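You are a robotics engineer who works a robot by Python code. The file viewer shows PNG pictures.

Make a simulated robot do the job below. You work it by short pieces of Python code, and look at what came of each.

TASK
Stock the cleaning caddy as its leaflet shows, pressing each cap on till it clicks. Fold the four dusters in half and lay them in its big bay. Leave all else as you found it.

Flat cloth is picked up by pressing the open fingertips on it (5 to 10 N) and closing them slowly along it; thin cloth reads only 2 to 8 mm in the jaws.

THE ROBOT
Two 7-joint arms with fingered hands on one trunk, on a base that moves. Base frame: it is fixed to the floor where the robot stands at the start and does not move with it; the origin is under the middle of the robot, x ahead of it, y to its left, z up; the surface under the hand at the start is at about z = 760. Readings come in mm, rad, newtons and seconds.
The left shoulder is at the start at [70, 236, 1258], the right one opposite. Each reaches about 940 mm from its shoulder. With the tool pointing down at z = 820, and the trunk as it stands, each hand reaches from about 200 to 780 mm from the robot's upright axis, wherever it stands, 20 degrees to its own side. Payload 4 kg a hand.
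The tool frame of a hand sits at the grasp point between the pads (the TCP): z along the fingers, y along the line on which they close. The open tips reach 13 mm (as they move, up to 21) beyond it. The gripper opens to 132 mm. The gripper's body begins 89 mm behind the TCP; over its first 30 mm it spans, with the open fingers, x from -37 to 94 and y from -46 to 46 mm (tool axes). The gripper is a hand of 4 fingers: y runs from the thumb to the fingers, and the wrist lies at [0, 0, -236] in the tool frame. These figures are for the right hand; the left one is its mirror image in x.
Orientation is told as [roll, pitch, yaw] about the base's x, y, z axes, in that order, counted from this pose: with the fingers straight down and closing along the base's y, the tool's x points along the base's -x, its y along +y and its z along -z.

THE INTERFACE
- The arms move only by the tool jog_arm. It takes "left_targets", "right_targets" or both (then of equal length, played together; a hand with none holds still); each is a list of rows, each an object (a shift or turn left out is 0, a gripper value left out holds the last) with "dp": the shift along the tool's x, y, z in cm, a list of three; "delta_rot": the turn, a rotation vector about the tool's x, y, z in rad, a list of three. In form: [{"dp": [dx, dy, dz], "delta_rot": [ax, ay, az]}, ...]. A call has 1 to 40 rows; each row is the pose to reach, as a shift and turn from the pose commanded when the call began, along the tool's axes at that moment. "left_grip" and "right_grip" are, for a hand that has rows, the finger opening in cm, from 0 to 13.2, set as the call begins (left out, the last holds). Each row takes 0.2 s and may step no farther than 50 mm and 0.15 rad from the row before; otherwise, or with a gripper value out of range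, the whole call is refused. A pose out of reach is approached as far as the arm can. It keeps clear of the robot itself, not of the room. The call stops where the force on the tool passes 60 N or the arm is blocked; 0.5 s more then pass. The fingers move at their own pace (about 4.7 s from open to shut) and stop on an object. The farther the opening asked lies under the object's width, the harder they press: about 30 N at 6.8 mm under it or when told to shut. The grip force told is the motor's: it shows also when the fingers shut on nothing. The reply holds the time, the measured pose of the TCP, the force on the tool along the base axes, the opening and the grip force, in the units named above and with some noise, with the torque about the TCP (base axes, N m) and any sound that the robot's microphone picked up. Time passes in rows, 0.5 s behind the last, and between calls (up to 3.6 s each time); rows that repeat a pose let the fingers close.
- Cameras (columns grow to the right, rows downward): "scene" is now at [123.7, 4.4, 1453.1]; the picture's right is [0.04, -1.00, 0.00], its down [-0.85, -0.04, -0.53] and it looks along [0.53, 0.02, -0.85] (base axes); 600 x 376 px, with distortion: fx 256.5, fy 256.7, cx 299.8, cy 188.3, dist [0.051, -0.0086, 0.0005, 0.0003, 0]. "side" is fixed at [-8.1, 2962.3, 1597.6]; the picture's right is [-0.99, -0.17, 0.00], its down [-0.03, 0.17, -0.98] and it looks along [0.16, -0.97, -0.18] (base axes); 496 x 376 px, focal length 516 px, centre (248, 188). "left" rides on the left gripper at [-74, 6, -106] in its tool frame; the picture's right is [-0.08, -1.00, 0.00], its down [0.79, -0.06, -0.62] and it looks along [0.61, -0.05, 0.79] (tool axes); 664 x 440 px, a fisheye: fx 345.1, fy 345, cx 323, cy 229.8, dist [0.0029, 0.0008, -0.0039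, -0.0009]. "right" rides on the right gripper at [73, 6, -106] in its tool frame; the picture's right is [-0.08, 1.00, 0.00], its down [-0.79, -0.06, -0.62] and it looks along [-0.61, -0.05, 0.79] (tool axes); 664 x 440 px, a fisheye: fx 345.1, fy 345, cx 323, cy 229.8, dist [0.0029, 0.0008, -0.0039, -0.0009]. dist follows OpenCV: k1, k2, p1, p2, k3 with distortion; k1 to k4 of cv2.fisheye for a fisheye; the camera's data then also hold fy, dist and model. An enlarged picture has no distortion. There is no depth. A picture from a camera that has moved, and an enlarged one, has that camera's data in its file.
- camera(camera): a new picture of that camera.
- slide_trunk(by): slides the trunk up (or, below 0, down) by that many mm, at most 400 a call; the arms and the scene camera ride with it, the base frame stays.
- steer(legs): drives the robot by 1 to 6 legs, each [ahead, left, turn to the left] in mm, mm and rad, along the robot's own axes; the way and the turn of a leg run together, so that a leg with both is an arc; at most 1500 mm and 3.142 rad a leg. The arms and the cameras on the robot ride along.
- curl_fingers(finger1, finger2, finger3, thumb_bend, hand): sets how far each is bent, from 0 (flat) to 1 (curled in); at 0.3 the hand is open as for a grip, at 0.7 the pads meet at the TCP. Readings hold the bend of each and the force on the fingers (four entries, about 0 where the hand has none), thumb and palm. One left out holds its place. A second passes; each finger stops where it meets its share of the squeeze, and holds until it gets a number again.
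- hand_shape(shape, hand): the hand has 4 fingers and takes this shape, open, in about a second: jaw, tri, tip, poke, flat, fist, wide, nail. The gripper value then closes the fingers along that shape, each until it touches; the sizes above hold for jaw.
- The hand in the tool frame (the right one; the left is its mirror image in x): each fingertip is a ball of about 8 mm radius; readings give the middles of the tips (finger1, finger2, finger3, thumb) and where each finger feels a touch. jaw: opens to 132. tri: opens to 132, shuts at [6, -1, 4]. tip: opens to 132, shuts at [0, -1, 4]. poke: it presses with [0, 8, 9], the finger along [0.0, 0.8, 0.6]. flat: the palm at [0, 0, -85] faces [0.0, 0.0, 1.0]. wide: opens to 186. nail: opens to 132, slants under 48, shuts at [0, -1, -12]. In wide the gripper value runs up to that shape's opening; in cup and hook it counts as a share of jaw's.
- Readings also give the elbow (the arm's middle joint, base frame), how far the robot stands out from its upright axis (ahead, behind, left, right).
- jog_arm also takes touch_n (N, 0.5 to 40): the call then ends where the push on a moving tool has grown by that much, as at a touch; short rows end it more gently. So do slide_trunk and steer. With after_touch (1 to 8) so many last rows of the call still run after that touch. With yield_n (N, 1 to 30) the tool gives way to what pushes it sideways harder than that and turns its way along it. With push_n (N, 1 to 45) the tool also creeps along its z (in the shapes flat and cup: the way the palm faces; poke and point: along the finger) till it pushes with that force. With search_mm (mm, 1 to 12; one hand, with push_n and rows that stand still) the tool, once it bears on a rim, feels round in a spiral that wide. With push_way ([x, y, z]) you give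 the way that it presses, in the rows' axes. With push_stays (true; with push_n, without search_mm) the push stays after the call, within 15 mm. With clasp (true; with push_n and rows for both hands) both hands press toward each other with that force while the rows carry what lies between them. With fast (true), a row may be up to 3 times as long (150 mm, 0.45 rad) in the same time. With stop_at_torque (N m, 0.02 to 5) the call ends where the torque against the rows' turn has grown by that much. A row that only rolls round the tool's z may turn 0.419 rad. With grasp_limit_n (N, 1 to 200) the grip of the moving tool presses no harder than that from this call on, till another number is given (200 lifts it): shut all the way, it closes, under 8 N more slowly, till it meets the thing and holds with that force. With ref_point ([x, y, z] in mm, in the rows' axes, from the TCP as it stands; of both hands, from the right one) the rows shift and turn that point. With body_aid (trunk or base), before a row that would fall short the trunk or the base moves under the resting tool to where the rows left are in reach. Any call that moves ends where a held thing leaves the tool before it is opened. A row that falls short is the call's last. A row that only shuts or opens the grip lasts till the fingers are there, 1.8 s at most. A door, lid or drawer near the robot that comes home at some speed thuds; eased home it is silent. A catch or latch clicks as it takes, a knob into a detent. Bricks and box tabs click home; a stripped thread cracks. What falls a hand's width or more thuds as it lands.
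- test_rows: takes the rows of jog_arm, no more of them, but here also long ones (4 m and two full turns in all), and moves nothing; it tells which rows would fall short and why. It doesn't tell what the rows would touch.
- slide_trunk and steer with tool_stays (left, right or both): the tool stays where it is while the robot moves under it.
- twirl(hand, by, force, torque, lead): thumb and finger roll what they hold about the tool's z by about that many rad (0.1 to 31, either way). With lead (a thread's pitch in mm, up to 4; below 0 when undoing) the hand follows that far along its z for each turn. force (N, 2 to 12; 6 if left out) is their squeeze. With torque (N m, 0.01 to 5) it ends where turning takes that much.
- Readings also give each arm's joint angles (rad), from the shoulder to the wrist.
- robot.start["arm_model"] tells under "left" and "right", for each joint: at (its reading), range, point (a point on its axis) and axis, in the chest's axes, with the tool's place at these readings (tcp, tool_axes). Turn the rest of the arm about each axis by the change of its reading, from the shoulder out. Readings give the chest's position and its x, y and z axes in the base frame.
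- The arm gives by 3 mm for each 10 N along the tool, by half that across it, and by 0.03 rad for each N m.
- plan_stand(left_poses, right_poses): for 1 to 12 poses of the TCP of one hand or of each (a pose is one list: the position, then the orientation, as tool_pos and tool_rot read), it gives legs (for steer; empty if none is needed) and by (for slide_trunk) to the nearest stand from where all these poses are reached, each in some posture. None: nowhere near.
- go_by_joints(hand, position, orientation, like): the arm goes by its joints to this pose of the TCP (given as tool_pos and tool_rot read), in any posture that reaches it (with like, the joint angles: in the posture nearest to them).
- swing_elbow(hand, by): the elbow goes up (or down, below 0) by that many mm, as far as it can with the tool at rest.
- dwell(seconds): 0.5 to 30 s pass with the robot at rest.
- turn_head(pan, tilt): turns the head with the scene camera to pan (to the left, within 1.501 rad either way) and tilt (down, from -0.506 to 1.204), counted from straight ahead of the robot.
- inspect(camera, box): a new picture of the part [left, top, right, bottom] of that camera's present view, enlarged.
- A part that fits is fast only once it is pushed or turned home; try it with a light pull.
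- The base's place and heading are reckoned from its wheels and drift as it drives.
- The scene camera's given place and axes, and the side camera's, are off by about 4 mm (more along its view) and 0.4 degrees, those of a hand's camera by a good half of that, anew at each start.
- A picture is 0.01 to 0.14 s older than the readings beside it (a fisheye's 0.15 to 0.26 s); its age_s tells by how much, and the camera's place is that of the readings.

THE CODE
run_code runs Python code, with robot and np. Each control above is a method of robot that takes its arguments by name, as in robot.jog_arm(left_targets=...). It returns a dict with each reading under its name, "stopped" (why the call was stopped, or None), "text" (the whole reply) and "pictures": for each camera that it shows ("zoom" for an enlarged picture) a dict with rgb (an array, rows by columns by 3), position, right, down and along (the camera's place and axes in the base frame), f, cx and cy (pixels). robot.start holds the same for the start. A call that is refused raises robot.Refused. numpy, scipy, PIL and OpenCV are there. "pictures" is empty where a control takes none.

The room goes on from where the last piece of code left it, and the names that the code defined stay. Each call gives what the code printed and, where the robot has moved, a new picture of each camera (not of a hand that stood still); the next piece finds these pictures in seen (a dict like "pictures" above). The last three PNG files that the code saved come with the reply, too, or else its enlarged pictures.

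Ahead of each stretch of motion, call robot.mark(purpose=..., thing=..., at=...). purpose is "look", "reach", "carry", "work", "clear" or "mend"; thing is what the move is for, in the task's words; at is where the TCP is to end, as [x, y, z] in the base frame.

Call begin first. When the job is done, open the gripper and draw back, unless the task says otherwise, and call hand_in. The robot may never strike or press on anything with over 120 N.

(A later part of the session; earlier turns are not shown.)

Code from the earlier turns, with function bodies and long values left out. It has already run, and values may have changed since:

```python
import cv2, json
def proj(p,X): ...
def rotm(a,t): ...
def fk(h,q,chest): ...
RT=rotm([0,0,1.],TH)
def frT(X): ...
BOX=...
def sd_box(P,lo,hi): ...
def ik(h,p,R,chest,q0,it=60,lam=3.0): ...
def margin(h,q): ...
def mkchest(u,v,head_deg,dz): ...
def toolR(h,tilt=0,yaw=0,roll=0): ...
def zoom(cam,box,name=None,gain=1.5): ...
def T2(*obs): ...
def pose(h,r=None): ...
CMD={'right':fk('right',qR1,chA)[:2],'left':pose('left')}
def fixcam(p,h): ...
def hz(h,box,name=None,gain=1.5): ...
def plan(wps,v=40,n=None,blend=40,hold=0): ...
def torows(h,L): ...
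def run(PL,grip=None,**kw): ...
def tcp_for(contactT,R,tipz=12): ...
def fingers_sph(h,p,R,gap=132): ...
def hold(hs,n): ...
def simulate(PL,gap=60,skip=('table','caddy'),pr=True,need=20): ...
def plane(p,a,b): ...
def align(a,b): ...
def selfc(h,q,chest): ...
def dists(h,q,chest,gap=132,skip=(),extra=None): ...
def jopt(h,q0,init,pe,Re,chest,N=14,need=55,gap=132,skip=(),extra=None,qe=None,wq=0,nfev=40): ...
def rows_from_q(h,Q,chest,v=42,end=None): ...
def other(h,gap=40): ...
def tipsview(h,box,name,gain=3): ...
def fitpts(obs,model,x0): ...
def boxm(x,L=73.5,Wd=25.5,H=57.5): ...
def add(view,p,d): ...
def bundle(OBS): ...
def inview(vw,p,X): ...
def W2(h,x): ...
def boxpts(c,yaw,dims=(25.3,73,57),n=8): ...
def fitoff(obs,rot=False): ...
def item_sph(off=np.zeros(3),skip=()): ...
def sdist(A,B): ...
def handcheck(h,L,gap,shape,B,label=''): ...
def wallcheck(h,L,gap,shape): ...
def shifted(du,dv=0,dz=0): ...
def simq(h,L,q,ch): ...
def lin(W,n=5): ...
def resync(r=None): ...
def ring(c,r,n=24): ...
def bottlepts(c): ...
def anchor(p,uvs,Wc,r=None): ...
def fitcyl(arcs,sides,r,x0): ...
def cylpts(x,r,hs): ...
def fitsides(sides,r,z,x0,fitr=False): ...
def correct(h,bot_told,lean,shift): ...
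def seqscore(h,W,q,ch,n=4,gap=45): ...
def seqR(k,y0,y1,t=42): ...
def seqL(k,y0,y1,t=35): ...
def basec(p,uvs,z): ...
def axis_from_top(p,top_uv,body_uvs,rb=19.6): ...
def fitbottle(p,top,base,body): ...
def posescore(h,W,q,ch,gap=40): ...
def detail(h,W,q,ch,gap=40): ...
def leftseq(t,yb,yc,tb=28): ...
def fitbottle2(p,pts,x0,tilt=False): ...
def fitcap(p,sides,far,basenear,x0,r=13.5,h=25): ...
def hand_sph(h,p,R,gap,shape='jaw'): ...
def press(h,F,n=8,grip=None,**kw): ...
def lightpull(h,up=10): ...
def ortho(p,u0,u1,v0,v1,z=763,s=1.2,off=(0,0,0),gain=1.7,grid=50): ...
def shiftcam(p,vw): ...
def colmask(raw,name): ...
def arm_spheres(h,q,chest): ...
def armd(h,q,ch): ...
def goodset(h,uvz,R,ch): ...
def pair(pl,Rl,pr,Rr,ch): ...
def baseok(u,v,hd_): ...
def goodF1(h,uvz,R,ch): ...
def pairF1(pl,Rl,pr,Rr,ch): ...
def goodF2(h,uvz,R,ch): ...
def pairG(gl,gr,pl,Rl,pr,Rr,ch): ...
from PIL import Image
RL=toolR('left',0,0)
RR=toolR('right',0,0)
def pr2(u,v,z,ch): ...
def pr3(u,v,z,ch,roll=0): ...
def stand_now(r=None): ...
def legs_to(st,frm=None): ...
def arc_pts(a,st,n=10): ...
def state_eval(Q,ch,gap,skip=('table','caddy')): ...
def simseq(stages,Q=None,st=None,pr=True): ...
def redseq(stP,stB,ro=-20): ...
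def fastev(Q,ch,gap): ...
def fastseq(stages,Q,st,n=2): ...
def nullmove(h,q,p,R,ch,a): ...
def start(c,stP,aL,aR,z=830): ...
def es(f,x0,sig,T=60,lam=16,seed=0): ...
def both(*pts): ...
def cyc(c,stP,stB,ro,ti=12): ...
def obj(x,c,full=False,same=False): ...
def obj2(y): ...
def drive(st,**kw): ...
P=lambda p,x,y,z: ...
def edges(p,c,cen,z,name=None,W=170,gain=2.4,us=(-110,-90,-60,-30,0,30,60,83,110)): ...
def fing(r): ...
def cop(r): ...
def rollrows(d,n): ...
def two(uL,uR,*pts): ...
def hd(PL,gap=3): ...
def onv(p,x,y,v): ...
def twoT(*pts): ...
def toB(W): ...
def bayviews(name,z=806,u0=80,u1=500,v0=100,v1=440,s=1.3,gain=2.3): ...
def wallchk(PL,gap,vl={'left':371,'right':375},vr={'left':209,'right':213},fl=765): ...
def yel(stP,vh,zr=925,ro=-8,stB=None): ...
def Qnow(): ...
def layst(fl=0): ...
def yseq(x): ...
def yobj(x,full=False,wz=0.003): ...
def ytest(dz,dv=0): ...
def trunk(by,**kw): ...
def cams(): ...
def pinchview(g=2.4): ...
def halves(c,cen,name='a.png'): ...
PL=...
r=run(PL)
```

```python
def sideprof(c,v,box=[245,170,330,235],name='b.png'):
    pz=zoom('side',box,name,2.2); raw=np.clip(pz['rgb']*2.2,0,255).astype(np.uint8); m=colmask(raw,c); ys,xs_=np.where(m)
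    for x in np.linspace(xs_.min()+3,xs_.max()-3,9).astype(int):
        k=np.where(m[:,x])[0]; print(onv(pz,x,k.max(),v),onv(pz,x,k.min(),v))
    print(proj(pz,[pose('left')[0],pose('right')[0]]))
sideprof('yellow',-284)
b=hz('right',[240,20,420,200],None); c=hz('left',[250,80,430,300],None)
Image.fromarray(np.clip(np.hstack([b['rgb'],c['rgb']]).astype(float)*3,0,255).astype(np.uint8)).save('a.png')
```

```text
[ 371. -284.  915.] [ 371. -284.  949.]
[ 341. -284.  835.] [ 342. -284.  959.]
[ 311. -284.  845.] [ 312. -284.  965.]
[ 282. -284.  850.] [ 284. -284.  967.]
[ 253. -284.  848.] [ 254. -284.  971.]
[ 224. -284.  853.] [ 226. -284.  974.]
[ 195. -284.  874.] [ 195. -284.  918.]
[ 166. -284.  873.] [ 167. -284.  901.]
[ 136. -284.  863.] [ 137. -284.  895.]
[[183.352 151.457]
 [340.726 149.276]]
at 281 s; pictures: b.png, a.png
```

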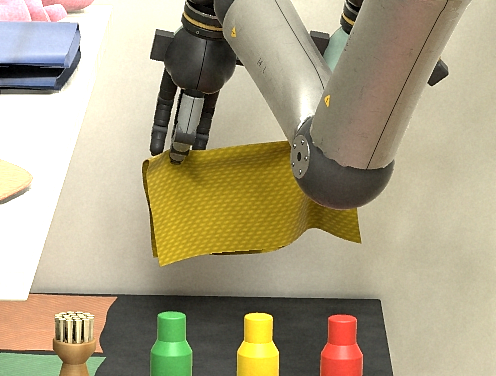

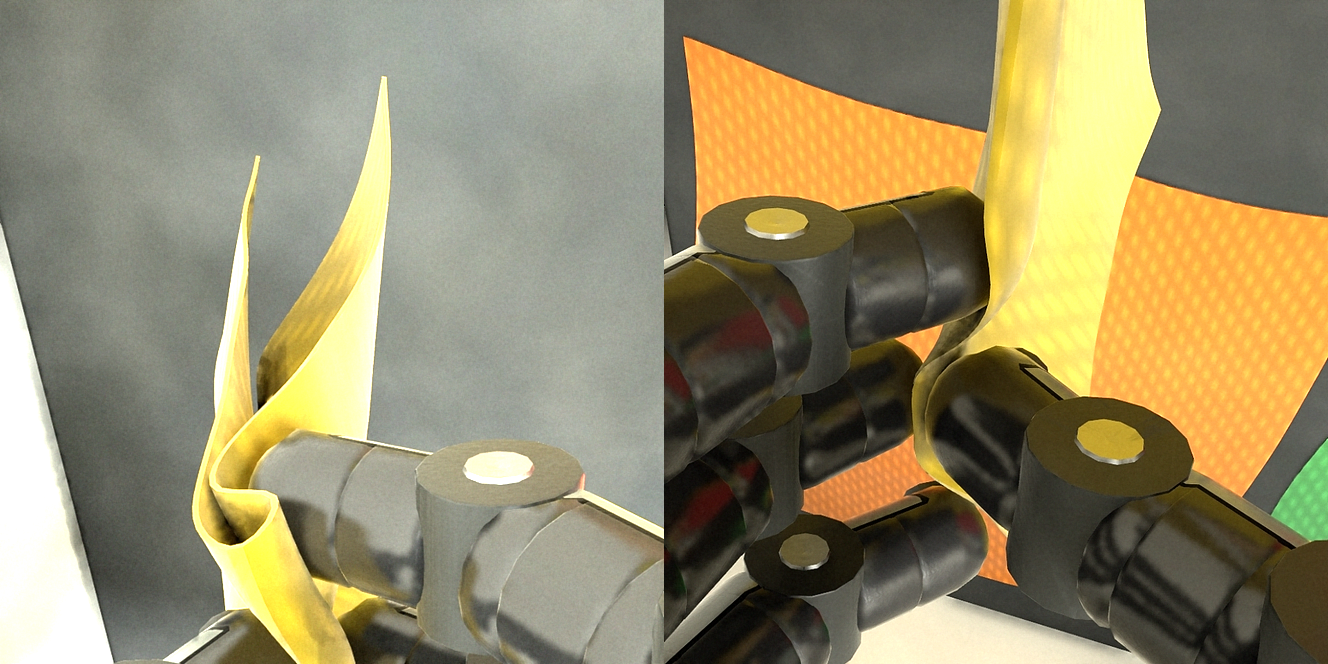

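```python
resync(); s=stand_now()
st1=(s[0],s[1],s[2],s[3]+63); st2=(s[0]-6,s[1]+512,s[2],s[3]+63)
_=simseq([('trunk','base',st1,3),('drive','base',st2,3)]+layst(6))
robot.mark(purpose='carry',thing='yellow duster',at=frT([323,229,1025]).tolist())
r=trunk(63)
assert r['stopped'] is None
r=drive(st2)
_=bayviews('a.png')
```

```text
trunk    lt(45, 'arm', -1) lm(0.22, 6) rt(51, 'rwall', 5) rm(0.27, 5) as(77.5, 9, 10) hs(21.4, 3, 15) E0.0 
         [ 0.47  0.   -0.24  1.66  0.05 -1.78 -0.4 ] [ 1.71  0.14 -1.93  1.7  -1.2  -0.26  0.56]
drive    lt(24, 'shelfU', 17) lm(0.22, 6) rt(86, 'arm', -1) rm(0.27, 5) as(77.5, 9, 10) hs(21.4, 3, 15) E0.0 
         [ 0.47  0.   -0.24  1.66  0.05 -1.78 -0.4 ] [ 1.71  0.14 -1.93  1.7  -1.2  -0.26  0.56]
low      lt(0, 'bottles', 25) lm(0.24, 6) rt(4, 'bottles', 28) rm(0.3, 5) as(70.9, 9, 10) hs(12.3, 3, 15) E0.2 
         [ 0.59 -0.03 -0.21  1.05  0.02 -1.6  -0.43] [ 1.42  0.01 -2.03  1.15 -0.99  0.02  0.23]
lay      lt(10, 'bottles', 24) lm(0.34, 6) rt(11, 'bottles', 27) rm(0.14, 2) as(67.3, 9, 10) hs(8.0, 3, 15) E0.2 
         [ 0.64  0.01 -0.25  0.69  0.   -1.65 -0.45] [ 1.15 -0.26 -2.13  0.6  -0.97  0.48  0.05]
t=282.1 stopped=None base=[-183.0, 145.7, -0.875]
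 left T[ 328.7 -283.2 1023.9] rot[ 0.27   0.199 -3.002] F[-0.9 -0.8 -0.1] gap 0.0 gf 11.5 q[ 0.47  0.   -0.24  1.66  0.05 -1.79 -0.4 ]
 right T[ 156.4 -286.  1028.8] rot[-0.286 -0.194  0.141] F[ 0.6  0.1 -0.3] gap 2.8 gf 12.5 q[ 1.72  0.13 -1.94  1.7  -1.19 -0.24  0.57] ['stops so far: 1']
[-168.4  155.1  -54.9  129.1]
leg [-422.327  290.394    0.   ]
t=286.1 stopped=None base=[-229.0, 662.1, -0.886]
 left T[ 320.2  227.4 1024.9] rot[ 0.271  0.199 -3.012] F[-0.8 -0.7 -0.3] gap 0.0 gf 11.8 q[ 0.47  0.   -0.24  1.66  0.05 -1.79 -0.4 ]
 right T[ 147.4  226.9 1029.6] rot[-0.287 -0.194  0.131] F[ 0.1  0.3 -0.5] gap 2.8 gf 11.7 q[ 1.72  0.13 -1.94  1.7  -1.19 -0.24  0.57] ['stops so far: 1']
[-172.8  671.3  -55.4  129. ]
at 287 s; pictures: scene, right, left, side, a.png
```

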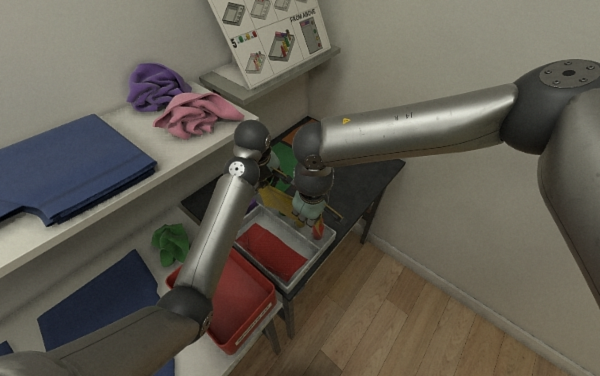

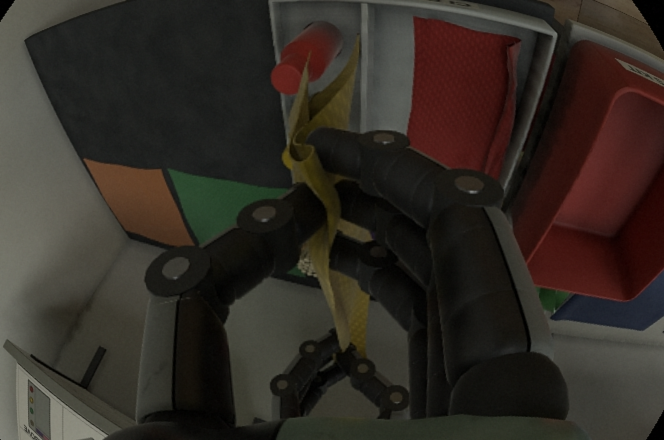

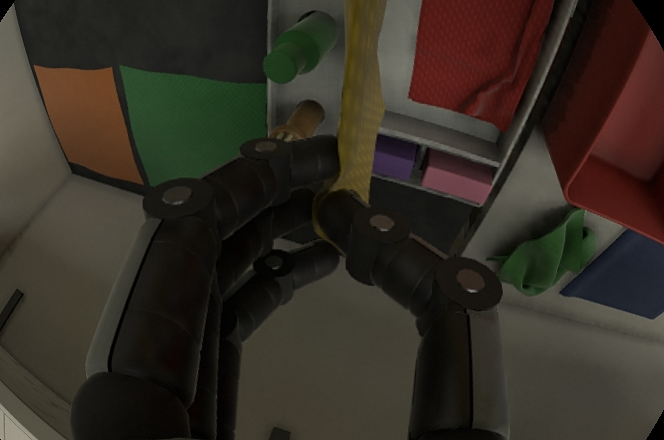

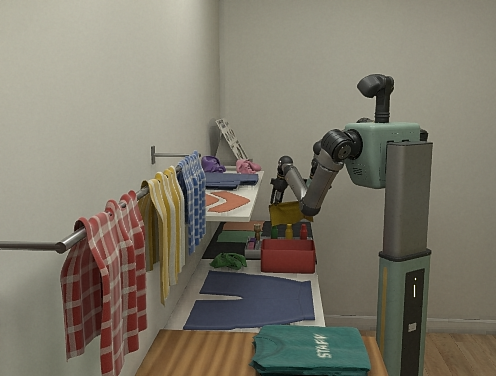

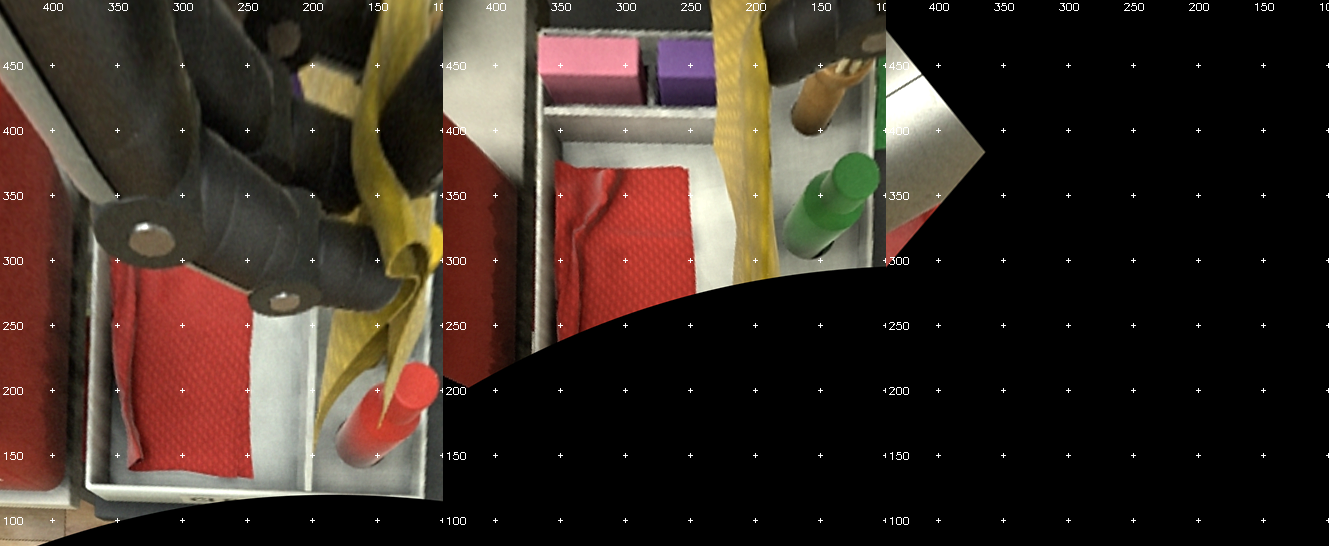

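```python
def twoG(*pts):
    "pts: ((uL,vL,zL,rollL,tiltL),(uR,vR,zR,rollR,tiltR))"
    return {h:[(np.array(p[i][:3],float),toolR(h,p[i][4],0,p[i][3])) for p in pts] for i,h in enumerate(('left','right'))}
def wallchk(PL,gap,vl={'left':362,'right':368},vr={'left':201,'right':205},fl=769,du=4):
    for h,L in PL.items():
        B={'lwall':([110,vl[h],760],[470,vl[h]+6,806]),'div':([110,vr[h]-6,760],[470,vr[h],806]),'near':([112+du,200,760],[123+du,380,806]),'far':([405+du,200,760],[470,380,822]),'bin':([103,vl[h]+24,760],[382,605,878]),'floor':([100,200,700],[470,380,fl]),
           'caps':([150,vr[h]-58,760],[440,vr[h]-30,890]),'bodies':([143,vr[h]-66,760],[445,vr[h]-22,858])}
        out={k:min((sd_box(S[:,:3]@RT,*b)-S[:,3]).min() for S in [hand_sph(h,p,R,gap) for p,R in L]) for k,b in B.items()}
        print('  ',h,{k:int(v) for k,v in out.items()})
W=twoG(((340,221,945,-8,13),(168,227,930,-8,12)),((349,219,890,0,9),(178,226,868,-2,7)),((350,250,874,6,6),(178,255,854,-1,5)),((350,295,835,14,3),(178,292,822,1,2)),((350,327,798,20,0),(178,318,793,2,0)),((350,328,790,21,0),(178,319,787,2,0)))
PL=plan(toB(W),v=19,blend=14)
simulate(PL,3,skip=('table','caddy','bottles'),need=15); print(hd(PL)); wallchk(PL,3); wallchk({h:L[-1:] for h,L in PL.items()},18)
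print([int(np.linalg.norm(a[0]-b[0])) for a,b in zip(PL['left'],PL['right'])])
```

```text
sim left 19 rows clear (29, 'shelfU', 17, 0) margin (0.23, 6, 0) err 0.2 q [ 0.72  0.   -0.24  0.57 -0.   -1.6  -0.45]
 sim right 19 rows clear (24, 'bin', 24, 18) margin (0.12, 2, 18) err 0.2 q [ 1.2  -0.28 -2.15  0.78 -0.98  0.09  0.21]
[19, 18, 16, 15, 14, 13, 11, 8, 7, 7, 9, 11, 11, 11, 12, 13, 15, 16, 17]
   left {'lwall': 3, 'div': 56, 'near': 147, 'far': 24, 'bin': 20, 'floor': 3, 'caps': 15, 'bodies': 31}
   right {'lwall': 7, 'div': 47, 'near': 16, 'far': 183, 'bin': 18, 'floor': 3, 'caps': 11, 'bodies': 19}
   left {'lwall': 0, 'div': 54, 'near': 147, 'far': 24, 'bin': 18, 'floor': 1, 'caps': 69, 'bodies': 68}
   right {'lwall': 4, 'div': 57, 'near': 16, 'far': 183, 'bin': 15, 'floor': 3, 'caps': 82, 'bodies': 74}
[172, 172, 172, 172, 172, 172, 172, 172, 172, 172, 173, 173, 172, 172, 172, 172, 172, 172, 172]
at 287 s; pictures: none, as the robot has not moved
```

```python
W['right']=[(p+np.array([1,0,0]),R) for p,R in W['right']]
PL=plan(toB(W),v=19,blend=14); simulate(PL,3,skip=('table','caddy','bottles'),need=15,pr=False)
robot.mark(purpose='carry',thing='yellow duster',at=frT([350,328,790]).tolist())
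r=run(PL); fing(r)
def bayviews(name,z=806,u0=80,u1=500,v0=100,v1=440,s=1.3,gain=2.3):
    pr_,pl_=cams(); sc=robot.camera(camera='scene')['pictures']['scene']
    uv=proj(sc,[frT([u,v,z]) for u in (u0,u1) for v in (v0,v1)]); b=[int(max(0,uv[:,0].min())),int(max(0,uv[:,1].min())),int(min(600,uv[:,0].max())),int(min(376,uv[:,1].max()))]
    ps_=zoom('scene',b,None)
    ims=[ortho(p,u0,u1,v0,v1,z=z,s=s,gain=g)[0] for p,g in ((pr_,gain),(pl_,gain),(ps_,gain*0.8))]
    Image.fromarray(np.hstack(ims)).save(name); return pr_,pl_,ps_
_=bayviews('a.png',z=770)
```

```text
t=292.1 stopped=None base=[-228.9, 662.0, -0.886]
 left T[350.7 327.9 789.5] rot[-0.363 -0.002 -3.061] F[-0.9 -0.6  0. ] gap 0.0 gf 11.9 q[ 0.69  0.01 -0.24  0.63 -0.01 -1.63 -0.44]
 right T[178.8 317.6 786.7] rot[ 0.033 -0.004  0.079] F[0.5 0.3 0. ] gap 1.2 gf 12.5 q[ 1.2  -0.26 -2.12  0.81 -0.99  0.05  0.21] ["left joints allow a turn about the tool's z of: [3.142, -0.873]", "right joints allow a turn about the tool's z of: [3.84, -3.491]", 'stops so far: 1']
    left off target [ 0.7 -0.1 -0.5] clear [('bin', 35, 27), ('bottles', 49, 14)]
    right off target [-0.2 -1.4 -0.3] clear [('bin', 24, 18), ('bottles', 67, 27)]
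   left ff [0.1, 0.0, 0.0, 0.0, 0.0, 0.0] tips [[-22.9, -1.4, 2.6], [-0.5, 8.1, 6.7], [23.1, -2.7, 2.8], [-0.4, -7.8, 1.0]] mean None
   right ff [0.0, 0.0, 0.1, 0.0, 0.0, 0.0] tips [[23.1, 0.5, 2.8], [-0.5, 9.6, 4.6], [-23.2, 0.5, 2.7], [0.1, -6.6, 1.0]] mean None
at 292 s; pictures: scene, right, left, side, a.png
```

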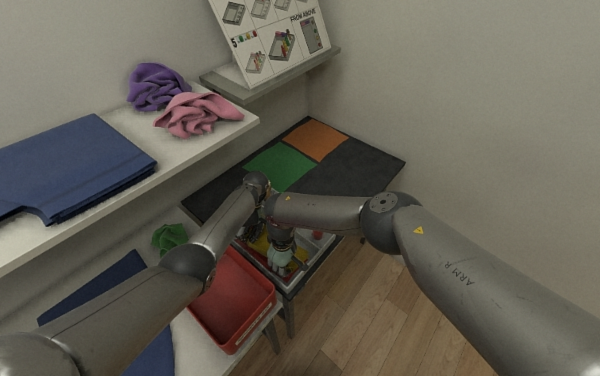

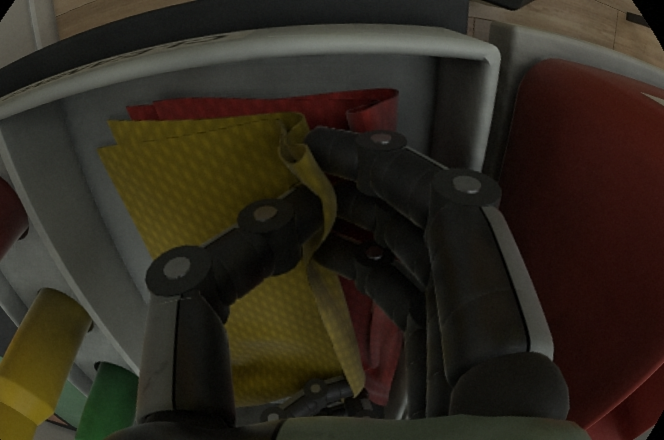

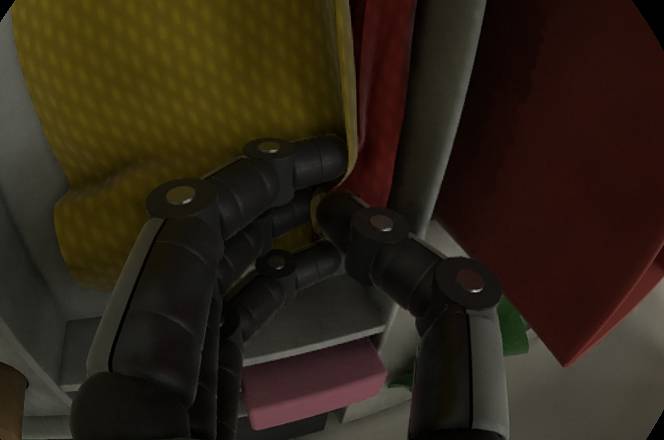

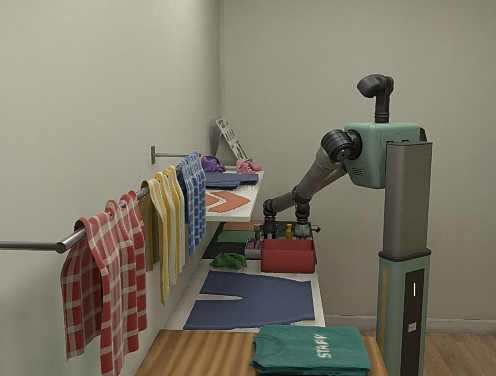

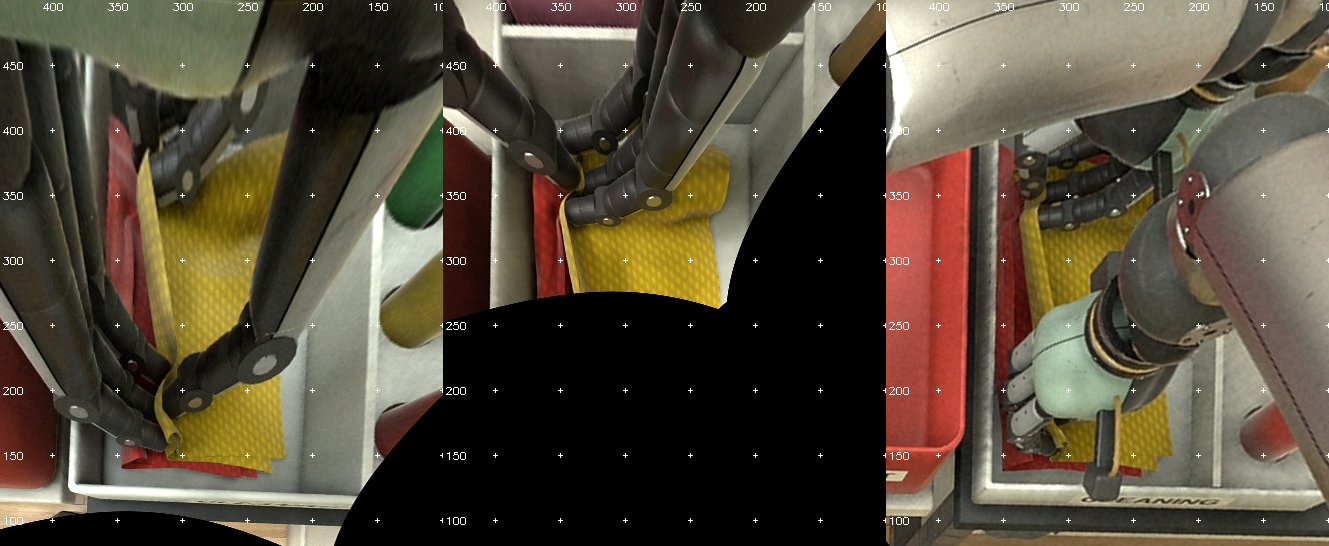

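```python
a=hz('left',[20,110,220,330],None); b=hz('right',[70,60,420,230],None)
Image.fromarray(np.clip(np.hstack([a['rgb'],b['rgb']]).astype(float)*3.2,0,255).astype(np.uint8)).save('a.png')
c=hz('right',[200,300,420,440],'b.png',3.5)
```

```text
at 292 s; pictures: a.png, b.png
```

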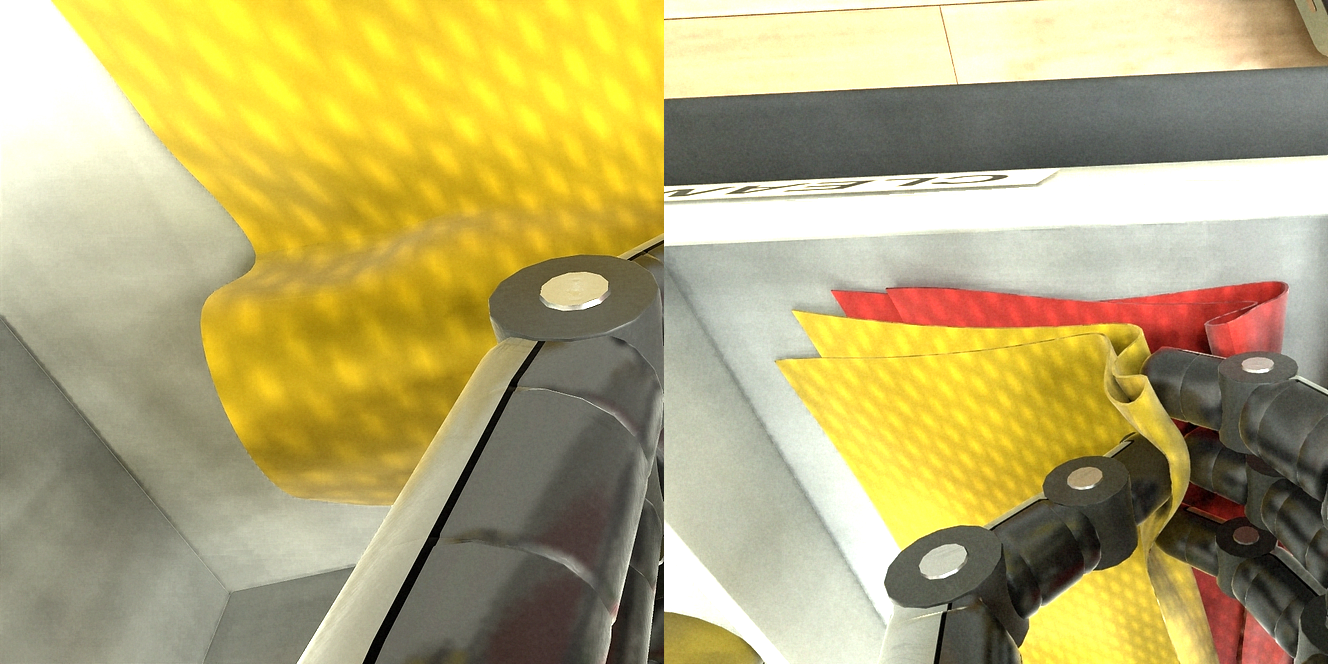

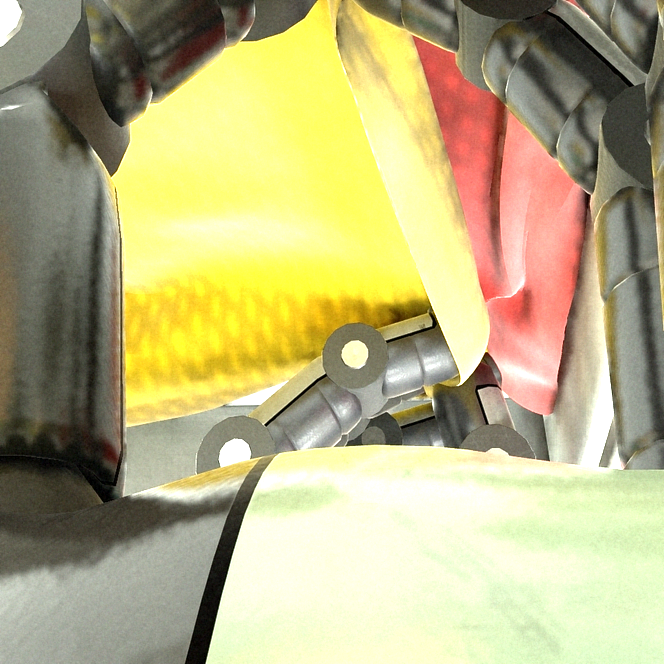

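```python
BOX0={k:(list(a),list(b)) for k,(a,b) in BOX.items()}; BOX0['rwall']=([-1500,-700,0],[900,-422,2500])
DR=np.zeros(2)
def setdrift(du,dv):
    global DR; DR=np.array([du,dv],float)
    for k,(a,b) in BOX0.items(): BOX[k]=([a[0]+du,a[1]+dv,a[2]],[b[0]+du,b[1]+dv,b[2]])
OCT=np.array([[272,110],[130,258],[-125,258],[-290,100],[-290,-100],[-125,-258],[130,-258],[272,-110]],float)
OCTd=np.vstack([OCT+(np.roll(OCT,-1,0)-OCT)*t for t in (0,.25,.5,.75)])
def baseclear(st):
    P=OCTd@rotm([0,0,1.],np.radians(st[2]))[:2,:2].T+np.array(st[:2])-DR
    def d(lo,hi): q=np.maximum(np.array(lo)-P,P-np.array(hi)); return (np.linalg.norm(np.maximum(q,0),axis=1)+np.minimum(q.max(1),0)).min()
    return min(d([200,-400],[700,1300]),d([140,345],[180,480]),d([135,-415],[175,-370]),P[:,1].min()+405)
setdrift(0,0)
QLs=np.array([0.7,-0.08,-0.11,0.8,0.03,-1.45,-0.49]); QRs=np.array([1.35,-0.08,-2.13,0.9,-1.0,0.16,0.14])
def P1(h,u,v,z,ro=0,ti=0,yaw=0): return (np.array([u,v,z],float),toolR(h,ti,yaw,ro))
def dragobj(x,c,full=False):
    hd_,u,v,dz,uR,uc,vc,ro=x; st=(u,v,hd_,dz); ch=mkchest(*st); out=[]
    qr,e=ik('right',frT([c[0]-97,c[1],772]),RR,ch,QRs); a,_S=armd('right',qr,ch); out.append([2,a/40,2,margin('right',qr).min()/.15,2,2-max(0,e-.5)/5-max(0,0.55-qr[3])*8])
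    for t in (.33,.66,1): qr,e=ik('right',frT([c[0]-97+(uR-c[0]+97)*t,c[1],772]),RR,ch,qr)
    ql,e=ik('left',frT([uR+178,c[1],772]),RL,ch,QLs); Q={'left':ql,'right':qr}
    m=fastev(Q,ch,50)-max(0,e-.5)/5-max(0,0.55-ql[3])*8; m[1]*=.75; out.append(m)
    zc=min(1025,900+dz)
    M,Qe=fastseq([('lift','arms',twoT((uR+170,uR-4,c[1],c[1],850,850,0,3),(uc+173,uc,vc,vc,zc,zc,ro,12)),3)],Q,st); M[:,1]*=.75
    M=np.vstack([out,M]); b=baseclear(st); sc=-np.log(np.exp(-np.minimum(M,3)*5).sum())/5
    return (M.min(0).round(2),round(b),Q,Qe) if full else -sc+max(0,20-b)*0.05+0.001*abs(dz-110)
for c,x0 in (((537,-22),[-28,-115,220,80,260,200,-22,-10]),((539,-289),[-30,-115,20,60,280,220,-250,-10])):
    (b,xx),g=es(lambda x:dragobj(x,c),x0,[6,15,40,30,30,30,30,6],T=30); print(c,g,round(b,2),xx.round(0),dragobj(xx,c,True))
```

```text
(537, -22) 121 -0.51 [ -25. -124.  222.  -24.  358.  320.  -54.    9.] (array([1.05, 1.35, 1.14, 0.94, 1.38, 1.38]), 20, {'left': array([ 0.943, -0.201, -0.154,  0.55 , -0.161, -1.51 , -0.718]), 'right': array([ 1.437,  0.119, -1.866,  1.266, -1.237, -0.033,  0.721])}, {'left': array([ 0.883, -0.23 , -0.461,  0.95 , -0.167, -1.836, -0.518]), 'right': array([ 1.535,  0.55 , -1.701,  1.819, -1.177, -0.11 ,  0.821])})
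(539, -289) 60 0.27 [ -37. -112.   14.  -77.  404.  179. -267.  -28.] (array([0.37, 0.35, 0.85, 0.  , 1.39, 0.91]), 28, {'left': array([ 1.037, -0.069, -0.036,  0.548, -0.14 , -1.589, -0.714]), 'right': array([ 1.746, -0.3  , -2.457,  0.994, -0.793,  0.614,  0.83 ])}, {'left': array([ 0.094, -0.215, -0.187,  2.049, -0.209, -1.691, -0.517]), 'right': array([ 2.076, -0.295, -2.247,  2.186, -1.131, -0.165,  1.654])})
at 292 s; pictures: none, as the robot has not moved
```

```python
setdrift(5,-12)
def fastseq(stages,Q,st,n=2):
    Q=dict(Q); out=[]
    def ev(ch,gap):
        m=fastev(Q,ch,gap); m[1]*=.75; return np.r_[m,(min(Q['left'][3],Q['right'][3])-0.25)/0.3]
    for name,kind,arg,gap in stages:
        if kind=='base':
            for s in arc_pts(st,arg,3): out.append(ev(mkchest(*s),gap))
            st=tuple(arg)
        else:
            ch=mkchest(*st); L={h:lin([fk(h,Q[h],ch)[:2]]+[(frT(p),R) for p,R in w],n) for h,w in arg.items()}
            for i in range(len(next(iter(L.values())))):
                E=0
                for h in L: Q[h],e=ik(h,*L[h][i],ch,Q[h],it=12); E=max(E,e)
                out.append(ev(ch,gap)-max(0,E-0.5)/5)
    return np.array(out),Q
def dseq(x,c,fl=10):
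    hd_,u,v,dz,uE,vE,uw,vw,zw,dzc,ro,vl=x; d=DR; st=(u+d[0],v+d[1],hd_,dz); dzc=min(dzc,190); stC=(*st[:3],dzc); cu,cv=c[0]+d[0],c[1]+d[1]; uE+=d[0]; vE+=d[1]; vl+=d[1]
    return [('ret','arms',{'left':[P1('left',350,325,825,20),P1('left',335,215,938,-5,6)],'right':[P1('right',179,336,825,20),P1('right',uw,vw,zw,-5,6)]},20),
      ('drive','base',(*st[:3],stand_now()[3]),20),('trunk','base',st,20),
      ('reach','arms',{'left':[P1('left',cu-103,cv,830),P1('left',cu-103,cv,772)]},40),
      ('drag','arms',{'left':[P1('left',uE,vE,772)]},40),
      ('pre','arms',{'left':[P1('left',uE+186,vE,800),P1('left',uE+186,vE,772)],'right':[P1('right',uE+8,vE,820),P1('right',uE+8,vE,772)]},52),
      ('lift','arms',twoT((uE+180,uE+6,vE,vE,860,860,0,3),(326+d[0],153+d[0],vl,vl,1025-dzc+dz,1025-dzc+dz,ro,12)),3),('trunk','base',stC,3),
      ('drive','base',(st[0],st[1]+232+d[1]-vl,hd_,dzc),3),
      ('lay','arms',twoT((335+d[0],163+d[0],232+d[1],232+d[1],945,945,-8,13),(344+d[0],173+d[0],232+d[1],232+d[1],880+fl,880+fl,0,8),(345+d[0],174+d[0],335+d[1],335+d[1],786+fl,786+fl,12,0)),3)]
def dobj(x,c,full=False,Q0=None):
    S=dseq(x,c); M,Q=fastseq(S,Q0 or Qnow(),stand_now()); b=baseclear(S[2][2]); b=min(b,baseclear((S[2][2][0],400+DR[1],x[0])))
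    sc=-np.log(np.exp(-np.minimum(M,3)*5).sum())/5
    return (M.min(0).round(2),round(b)) if full else -sc+max(0,20-b)*0.05+max(0,158-x[4])*0.05+max(0,925-x[8])*0.05+0.0008*abs(x[3]-129)+0.0008*abs(x[9]-129)+0.003*abs(x[5]-c[1])
x0=[-50,-170,330,100,170,-22,20,215,940,129,-14,-22]
(b,xg),g=es(lambda x:dobj(x,(537,-22)),x0,[4,15,30,25,20,10,25,30,20,20,5,25],T=80,lam=20); print(g,round(b,2),xg.round(0),dobj(xg,(537,-22),True))
```

```text
67 -0.56 [ -53. -165.  297.  128.  158.  -22.   44.  100.  962.  129.  -13. -176.] (array([1.14, 1.1 , 1.63, 1.19, 1.77, 1.77, 1.52]), 21)
at 292 s; pictures: none, as the robot has not moved
```

```python
x0=[-52,-145,150,0,170,-270,40,200,940,129,-16,-260]
(b,xo),g=es(lambda x:dobj(x,(539,-289)),x0,[4,15,25,30,20,20,25,30,20,20,5,25],T=100,lam=20); print(g,round(b,2),xo.round(0),dobj(xo,(539,-289),True))
```

```text
81 -0.26 [ -57. -167.  176.   -6.  189. -289.   58.  356.  925.  123.  -17. -293.] (array([0.73, 0.97, 1.06, 1.03, 1.15, 1.27, 0.95]), 20)
at 292 s; pictures: none, as the robot has not moved
```

```python
def f(y):
    x=[y[0],y[1],y[2],129,160,-22,y[3],y[4],y[5],129,y[6],y[7]]
    return dobj(x,(537,-22))+0.001*abs(y[4]-260)+0.001*abs(y[7]+22)+0.001*abs(y[3]-100)
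(b,y),g=es(f,[-53,-167,305,30,200,945,-13,-110],[3,8,15,25,40,15,4,30],T=60,lam=16)
xg=[y[0],y[1],y[2],129,160,-22,y[3],y[4],y[5],129,y[6],y[7]]; print(g,round(b,2),np.round(xg),dobj(xg,(537,-22),True))
_=simseq(dseq(xg,(537,-22)))
```

```text
62 -0.44 [ -54. -165.  327.  129.  160.  -22.  100.  260.  937.  129.  -14. -120.] (array([1.09, 1.1 , 1.5 , 1.19, 1.73, 1.77, 1.5 ]), 20)
ret      lt(22, 'bin', 27) lm(0.24, 6) rt(11, 'bin', 18) rm(0.16, 2) as(45.2, 8, 10) hs(8.8, 3, 15) E0.1 
         [ 0.58 -0.04 -0.17  1.24  0.   -1.7  -0.43] [ 1.49  0.21 -1.91  1.64 -1.16 -0.23  0.44]
drive    lt(30, 'shelfU', 12) lm(0.31, 6) rt(37, 'bottles', 26) rm(0.3, 5) as(112.2, 8, 10) hs(83.9, 3, 15) E0.0 
         [ 0.58 -0.04 -0.17  1.24  0.   -1.7  -0.43] [ 1.49  0.21 -1.91  1.64 -1.16 -0.23  0.44]
trunk    lt(43, 'arm', -1) lm(0.31, 6) rt(94, 'arm', -1) rm(0.3, 5) as(112.2, 8, 10) hs(83.9, 3, 15) E0.0 
         [ 0.58 -0.04 -0.17  1.24  0.   -1.7  -0.43] [ 1.49  0.21 -1.91  1.64 -1.16 -0.23  0.44]
reach    lt(45, 'arm', -1) lm(0.33, 6) rt(94, 'arm', -1) rm(0.3, 5) as(130.1, 8, 10) hs(96.4, 3, 15) E0.2 
         [ 0.62  0.06  0.05  0.7  -0.08 -1.33 -0.63] [ 1.49  0.21 -1.91  1.64 -1.16 -0.23  0.44]
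drag     lt(32, 'arm', -1) lm(0.33, 2) rt(94, 'arm', -1) rm(0.3, 5) as(96.9, 10, 10) hs(-19.8, 0, 22) E0.1 
         [ 0.14 -0.07 -0.42  1.38  0.12 -1.54 -0.32] [ 1.49  0.21 -1.91  1.64 -1.16 -0.23  0.44]
pre      lt(33, 'arm', -1) lm(0.34, 2) rt(44, 'arm', -1) rm(0.22, 2) as(61.7, 9, 10) hs(-20.3, 3, 21) E0.2 
         [ 0.4  -0.02 -0.05  1.06 -0.02 -1.46 -0.56] [ 1.16 -0.18 -2.07  0.89 -1.   -0.07  0.22]
lift     lt(43, 'arm', -1) lm(0.22, 6) rt(49, 'arm', -1) rm(0.22, 5) as(65.5, 9, 10) hs(10.9, 3, 15) E0.0 
         [ 0.5  -0.02 -0.27  1.6   0.04 -1.78 -0.38] [ 1.64  0.21 -1.85  1.7  -1.24 -0.29  0.51]
trunk    lt(43, 'arm', -1) lm(0.22, 6) rt(94, 'arm', -1) rm(0.22, 5) as(80.0, 9, 10) hs(20.2, 3, 15) E0.0 
         [ 0.5  -0.02 -0.27  1.6   0.04 -1.78 -0.38] [ 1.64  0.21 -1.85  1.7  -1.24 -0.29  0.51]
drive    lt(22, 'shelfU', 17) lm(0.22, 6) rt(94, 'arm', -1) rm(0.22, 5) as(80.0, 9, 10) hs(20.2, 3, 15) E0.0 
         [ 0.5  -0.02 -0.27  1.6   0.04 -1.78 -0.38] [ 1.64  0.21 -1.85  1.7  -1.24 -0.29  0.51]
lay      lt(7, 'bottles', 25) lm(0.24, 6) rt(9, 'bottles', 28) rm(0.25, 2) as(67.2, 9, 10) hs(6.6, 3, 15) E0.0 
         [ 0.53  0.   -0.18  0.92 -0.02 -1.63 -0.46] [ 1.18 -0.15 -2.    0.82 -1.03  0.16  0.1 ]
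at 292 s; pictures: none, as the robot has not moved
```

```python
xg=[-53,-168,325,129,160,-22,15,235,937,129,-14,-110]
_=simseq(dseq(xg,(537,-22)))
```

```text
ret      lt(22, 'bin', 27) lm(0.24, 6) rt(11, 'bin', 18) rm(0.16, 2) as(45.2, 8, 10) hs(8.8, 3, 15) E0.2 
         [ 0.58 -0.04 -0.17  1.24  0.   -1.7  -0.43] [ 1.5   0.46 -1.94  1.88 -1.14 -0.3   0.41]
drive    lt(30, 'shelfU', 12) lm(0.31, 6) rt(102, 'bottles', 26) rm(0.32, 5) as(200.1, 7, 10) hs(158.7, 3, 15) E0.0 
         [ 0.58 -0.04 -0.17  1.24  0.   -1.7  -0.43] [ 1.5   0.46 -1.94  1.88 -1.14 -0.3   0.41]
trunk    lt(43, 'arm', -1) lm(0.31, 6) rt(117, 'arm', -1) rm(0.32, 5) as(200.1, 7, 10) hs(158.7, 3, 15) E0.0 
         [ 0.58 -0.04 -0.17  1.24  0.   -1.7  -0.43] [ 1.5   0.46 -1.94  1.88 -1.14 -0.3   0.41]
reach    lt(45, 'arm', -1) lm(0.33, 6) rt(117, 'arm', -1) rm(0.32, 5) as(215.0, 7, 10) hs(174.2, 3, 15) E0.2 
         [ 0.65  0.05  0.04  0.66 -0.08 -1.31 -0.63] [ 1.5   0.46 -1.94  1.88 -1.14 -0.3   0.41]
drag     lt(31, 'arm', -1) lm(0.33, 2) rt(117, 'arm', -1) rm(0.32, 5) as(145.4, 10, 10) hs(40.3, 3, 24) E0.1 
         [ 0.15 -0.07 -0.43  1.37  0.11 -1.54 -0.32] [ 1.5   0.46 -1.94  1.88 -1.14 -0.3   0.41]
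pre      lt(33, 'arm', -1) lm(0.33, 2) rt(46, 'arm', -1) rm(0.23, 2) as(65.9, 9, 10) hs(11.4, 3, 24) E0.2 
         [ 0.41 -0.02 -0.06  1.04 -0.03 -1.45 -0.56] [ 1.15 -0.17 -2.05  0.9  -1.01 -0.08  0.22]
lift     lt(43, 'arm', -1) lm(0.21, 6) rt(51, 'arm', -1) rm(0.2, 5) as(65.5, 9, 10) hs(10.9, 3, 15) E0.0 
         [ 0.49 -0.02 -0.27  1.62  0.04 -1.8  -0.39] [ 1.62  0.22 -1.83  1.72 -1.27 -0.3   0.54]
trunk    lt(43, 'arm', -1) lm(0.21, 6) rt(95, 'arm', -1) rm(0.2, 5) as(79.7, 9, 10) hs(20.2, 3, 15) E0.0 
         [ 0.49 -0.02 -0.27  1.62  0.04 -1.8  -0.39] [ 1.62  0.22 -1.83  1.72 -1.27 -0.3   0.54]
drive    lt(22, 'shelfU', 17) lm(0.21, 6) rt(95, 'arm', -1) rm(0.2, 5) as(79.7, 9, 10) hs(20.2, 3, 15) E0.0 
         [ 0.49 -0.02 -0.27  1.62  0.04 -1.8  -0.39] [ 1.62  0.22 -1.83  1.72 -1.27 -0.3   0.54]
lay      lt(7, 'bottles', 25) lm(0.23, 6) rt(9, 'bottles', 28) rm(0.23, 5) as(66.6, 9, 10) hs(6.6, 3, 15) E0.0 
         [ 0.51  0.01 -0.18  0.95 -0.03 -1.64 -0.47] [ 1.17 -0.13 -1.97  0.86 -1.03  0.12  0.12]
at 292 s; pictures: none, as the robot has not moved
```

```python
def release(Lpts,Rpts,nopen=4,first=((0,-2,2),(0,0,1)),v=32,blend=25):
    F={h:[(CMD[h][0]+frT(d)*t,CMD[h][1]) for t in ([0.5]+[1]*(nopen-1))] for h,d in zip(('left','right'),first)}
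    keep=dict(CMD)
    for h in F: CMD[h]=F[h][-1]
    P2=plan(toB({'left':Lpts,'right':Rpts}),v=v,blend=blend); CMD.update(keep)
    return {h:F[h]+P2[h] for h in F}
PL=release([P1('left',350,326,800,21),P1('left',350,326,808,21),P1('left',350,325,840,18),P1('left',343,280,905,6,4),P1('left',335,220,938,-5,6)],
           [P1('right',179,327,792,11),P1('right',179,335,798,20),P1('right',178,333,845,18),P1('right',120,290,905,6,4),P1('right',15,235,937,-5,6)],blend=18)
simulate(PL,22,skip=('table','caddy','bottles'),need=10); print(hd(PL,22)); wallchk({h:L[2:] for h,L in PL.items()},20,fl=772)
robot.mark(purpose='clear',thing='yellow duster',at=frT([335,220,938]).tolist())
r=run(PL,{'left':21,'right':21})
_=bayviews('a.png',z=772)
ps=zoom('scene',[228,205,320,295],'b.png',2.2)
```

```text
sim left 18 rows clear (22, 'bin', 27, 0) margin (0.18, 6, 11) err 0.2 q [ 0.57 -0.04 -0.17  1.27  0.   -1.71 -0.43]
 sim right 18 rows clear (10, 'bin', 18, 0) margin (0.13, 2, 7) err 0.2 q [ 1.49  0.46 -1.92  1.88 -1.16 -0.31  0.41]
[17, 18, 18, 18, 16, 13, 10, 7, 8, 17, 34, 51, 72, 97, 122, 140, 152, 157]
   left {'lwall': 3, 'div': 52, 'near': 148, 'far': 24, 'bin': 19, 'floor': 0, 'caps': 43, 'bodies': 66}
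   right {'lwall': 0, 'div': 57, 'near': 18, 'far': 183, 'bin': 14, 'floor': 1, 'caps': 70, 'bodies': 74}
t=296.8 stopped=None base=[-228.9, 662.0, -0.886]
 left T[334.6 219.2 937.8] rot[ 0.085  0.107 -3.049] F[-0.2 -0.3 -0.5] gap 21.8 gf 0.0 q[ 0.56 -0.04 -0.18  1.28 -0.01 -1.71 -0.42]
 right T[ 14.4 234.3 936.7] rot[-0.085 -0.103  0.089] F[-0.3  0.2 -0.2] gap 21.8 gf 0.1 q[ 1.54  0.45 -1.98  1.89 -1.11 -0.29  0.43] ["left joints allow a turn about the tool's z of: [3.84, -4.712]", "right joints allow a turn about the tool's z of: [2.618, -3.665]", 'stops so far: 1']
    left off target [-0.4 -0.8 -0.2] clear [('shelfU', 37, 12), ('bottles', 41, 26)]
    right off target [-0.6 -0.7 -0.3] clear [('bottles', 132, 26), ('bin', 146, 25)]
at 297 s; pictures: scene, right, left, side, a.png, b.png
```

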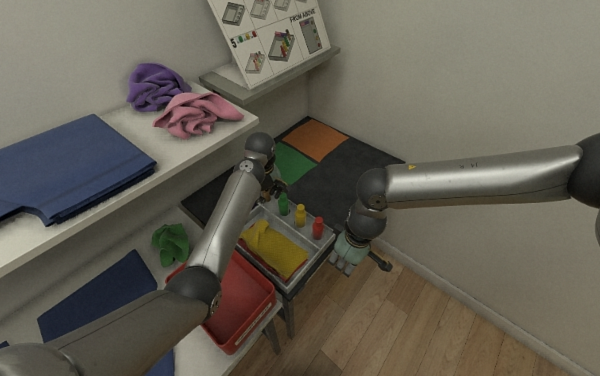

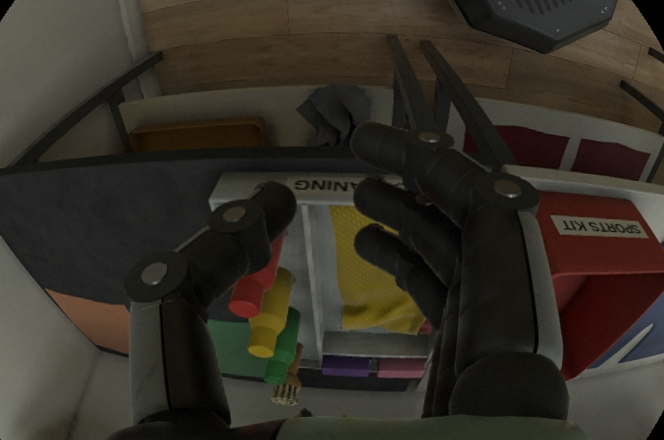

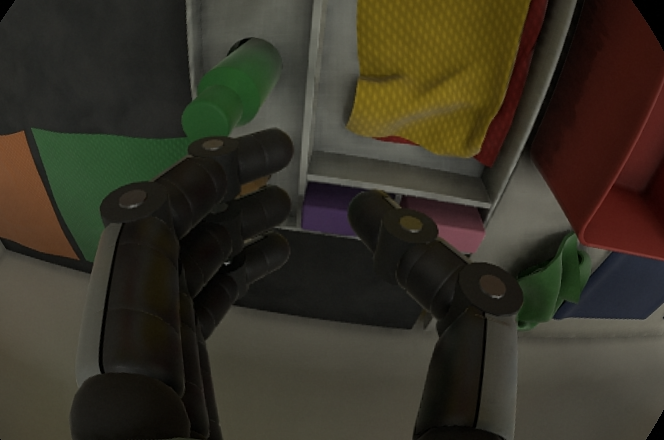

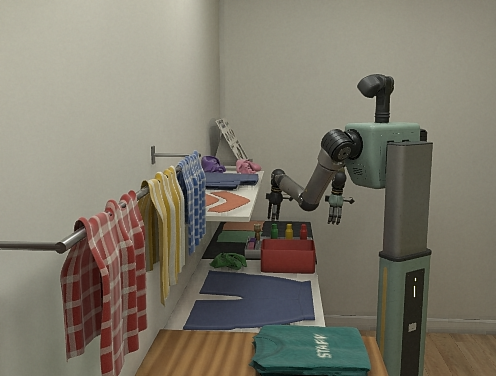

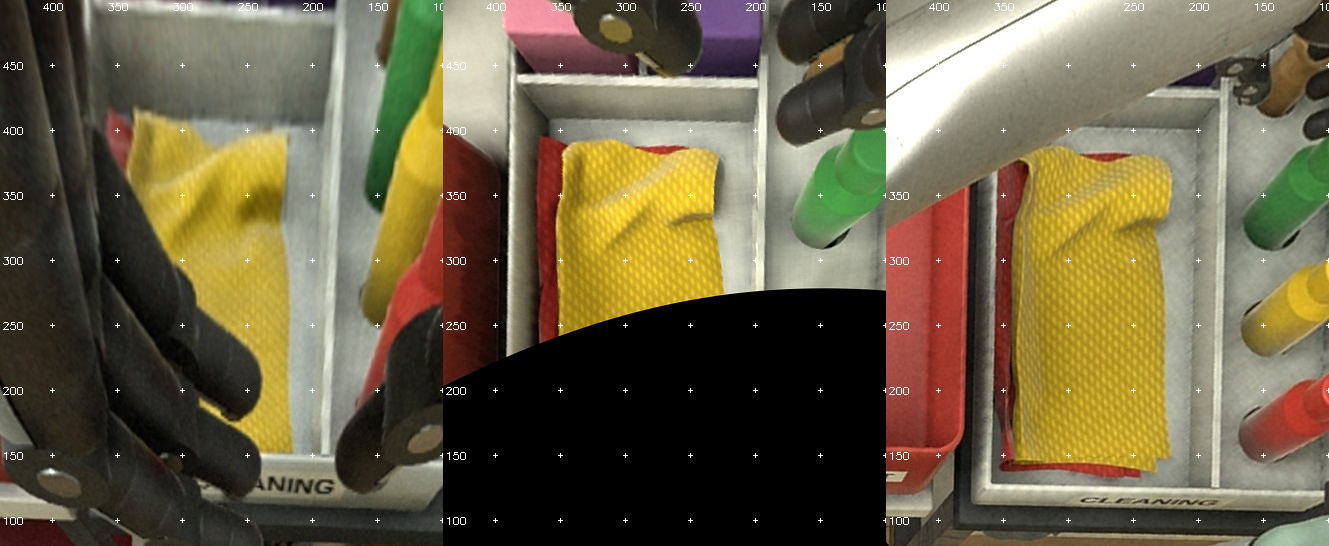

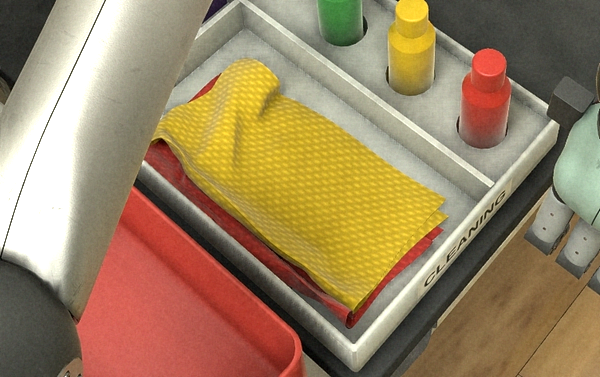

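```python
a=hz('left',[335,50,445,160],None); b=hz('right',[325,280,405,345],None)
Image.fromarray(np.clip(np.hstack([a['rgb'],b['rgb']]).astype(float)*2.6,0,255).astype(np.uint8)).save('a.png')
ps=zoom('scene',[240,212,290,252],'b.png',2.0)
print(T2((a,105,235),(ps,330,140)))
```

```text
(array([343.9, 226.6, 748.2]), [2.9, 2.9])
at 297 s; pictures: a.png, b.png
```

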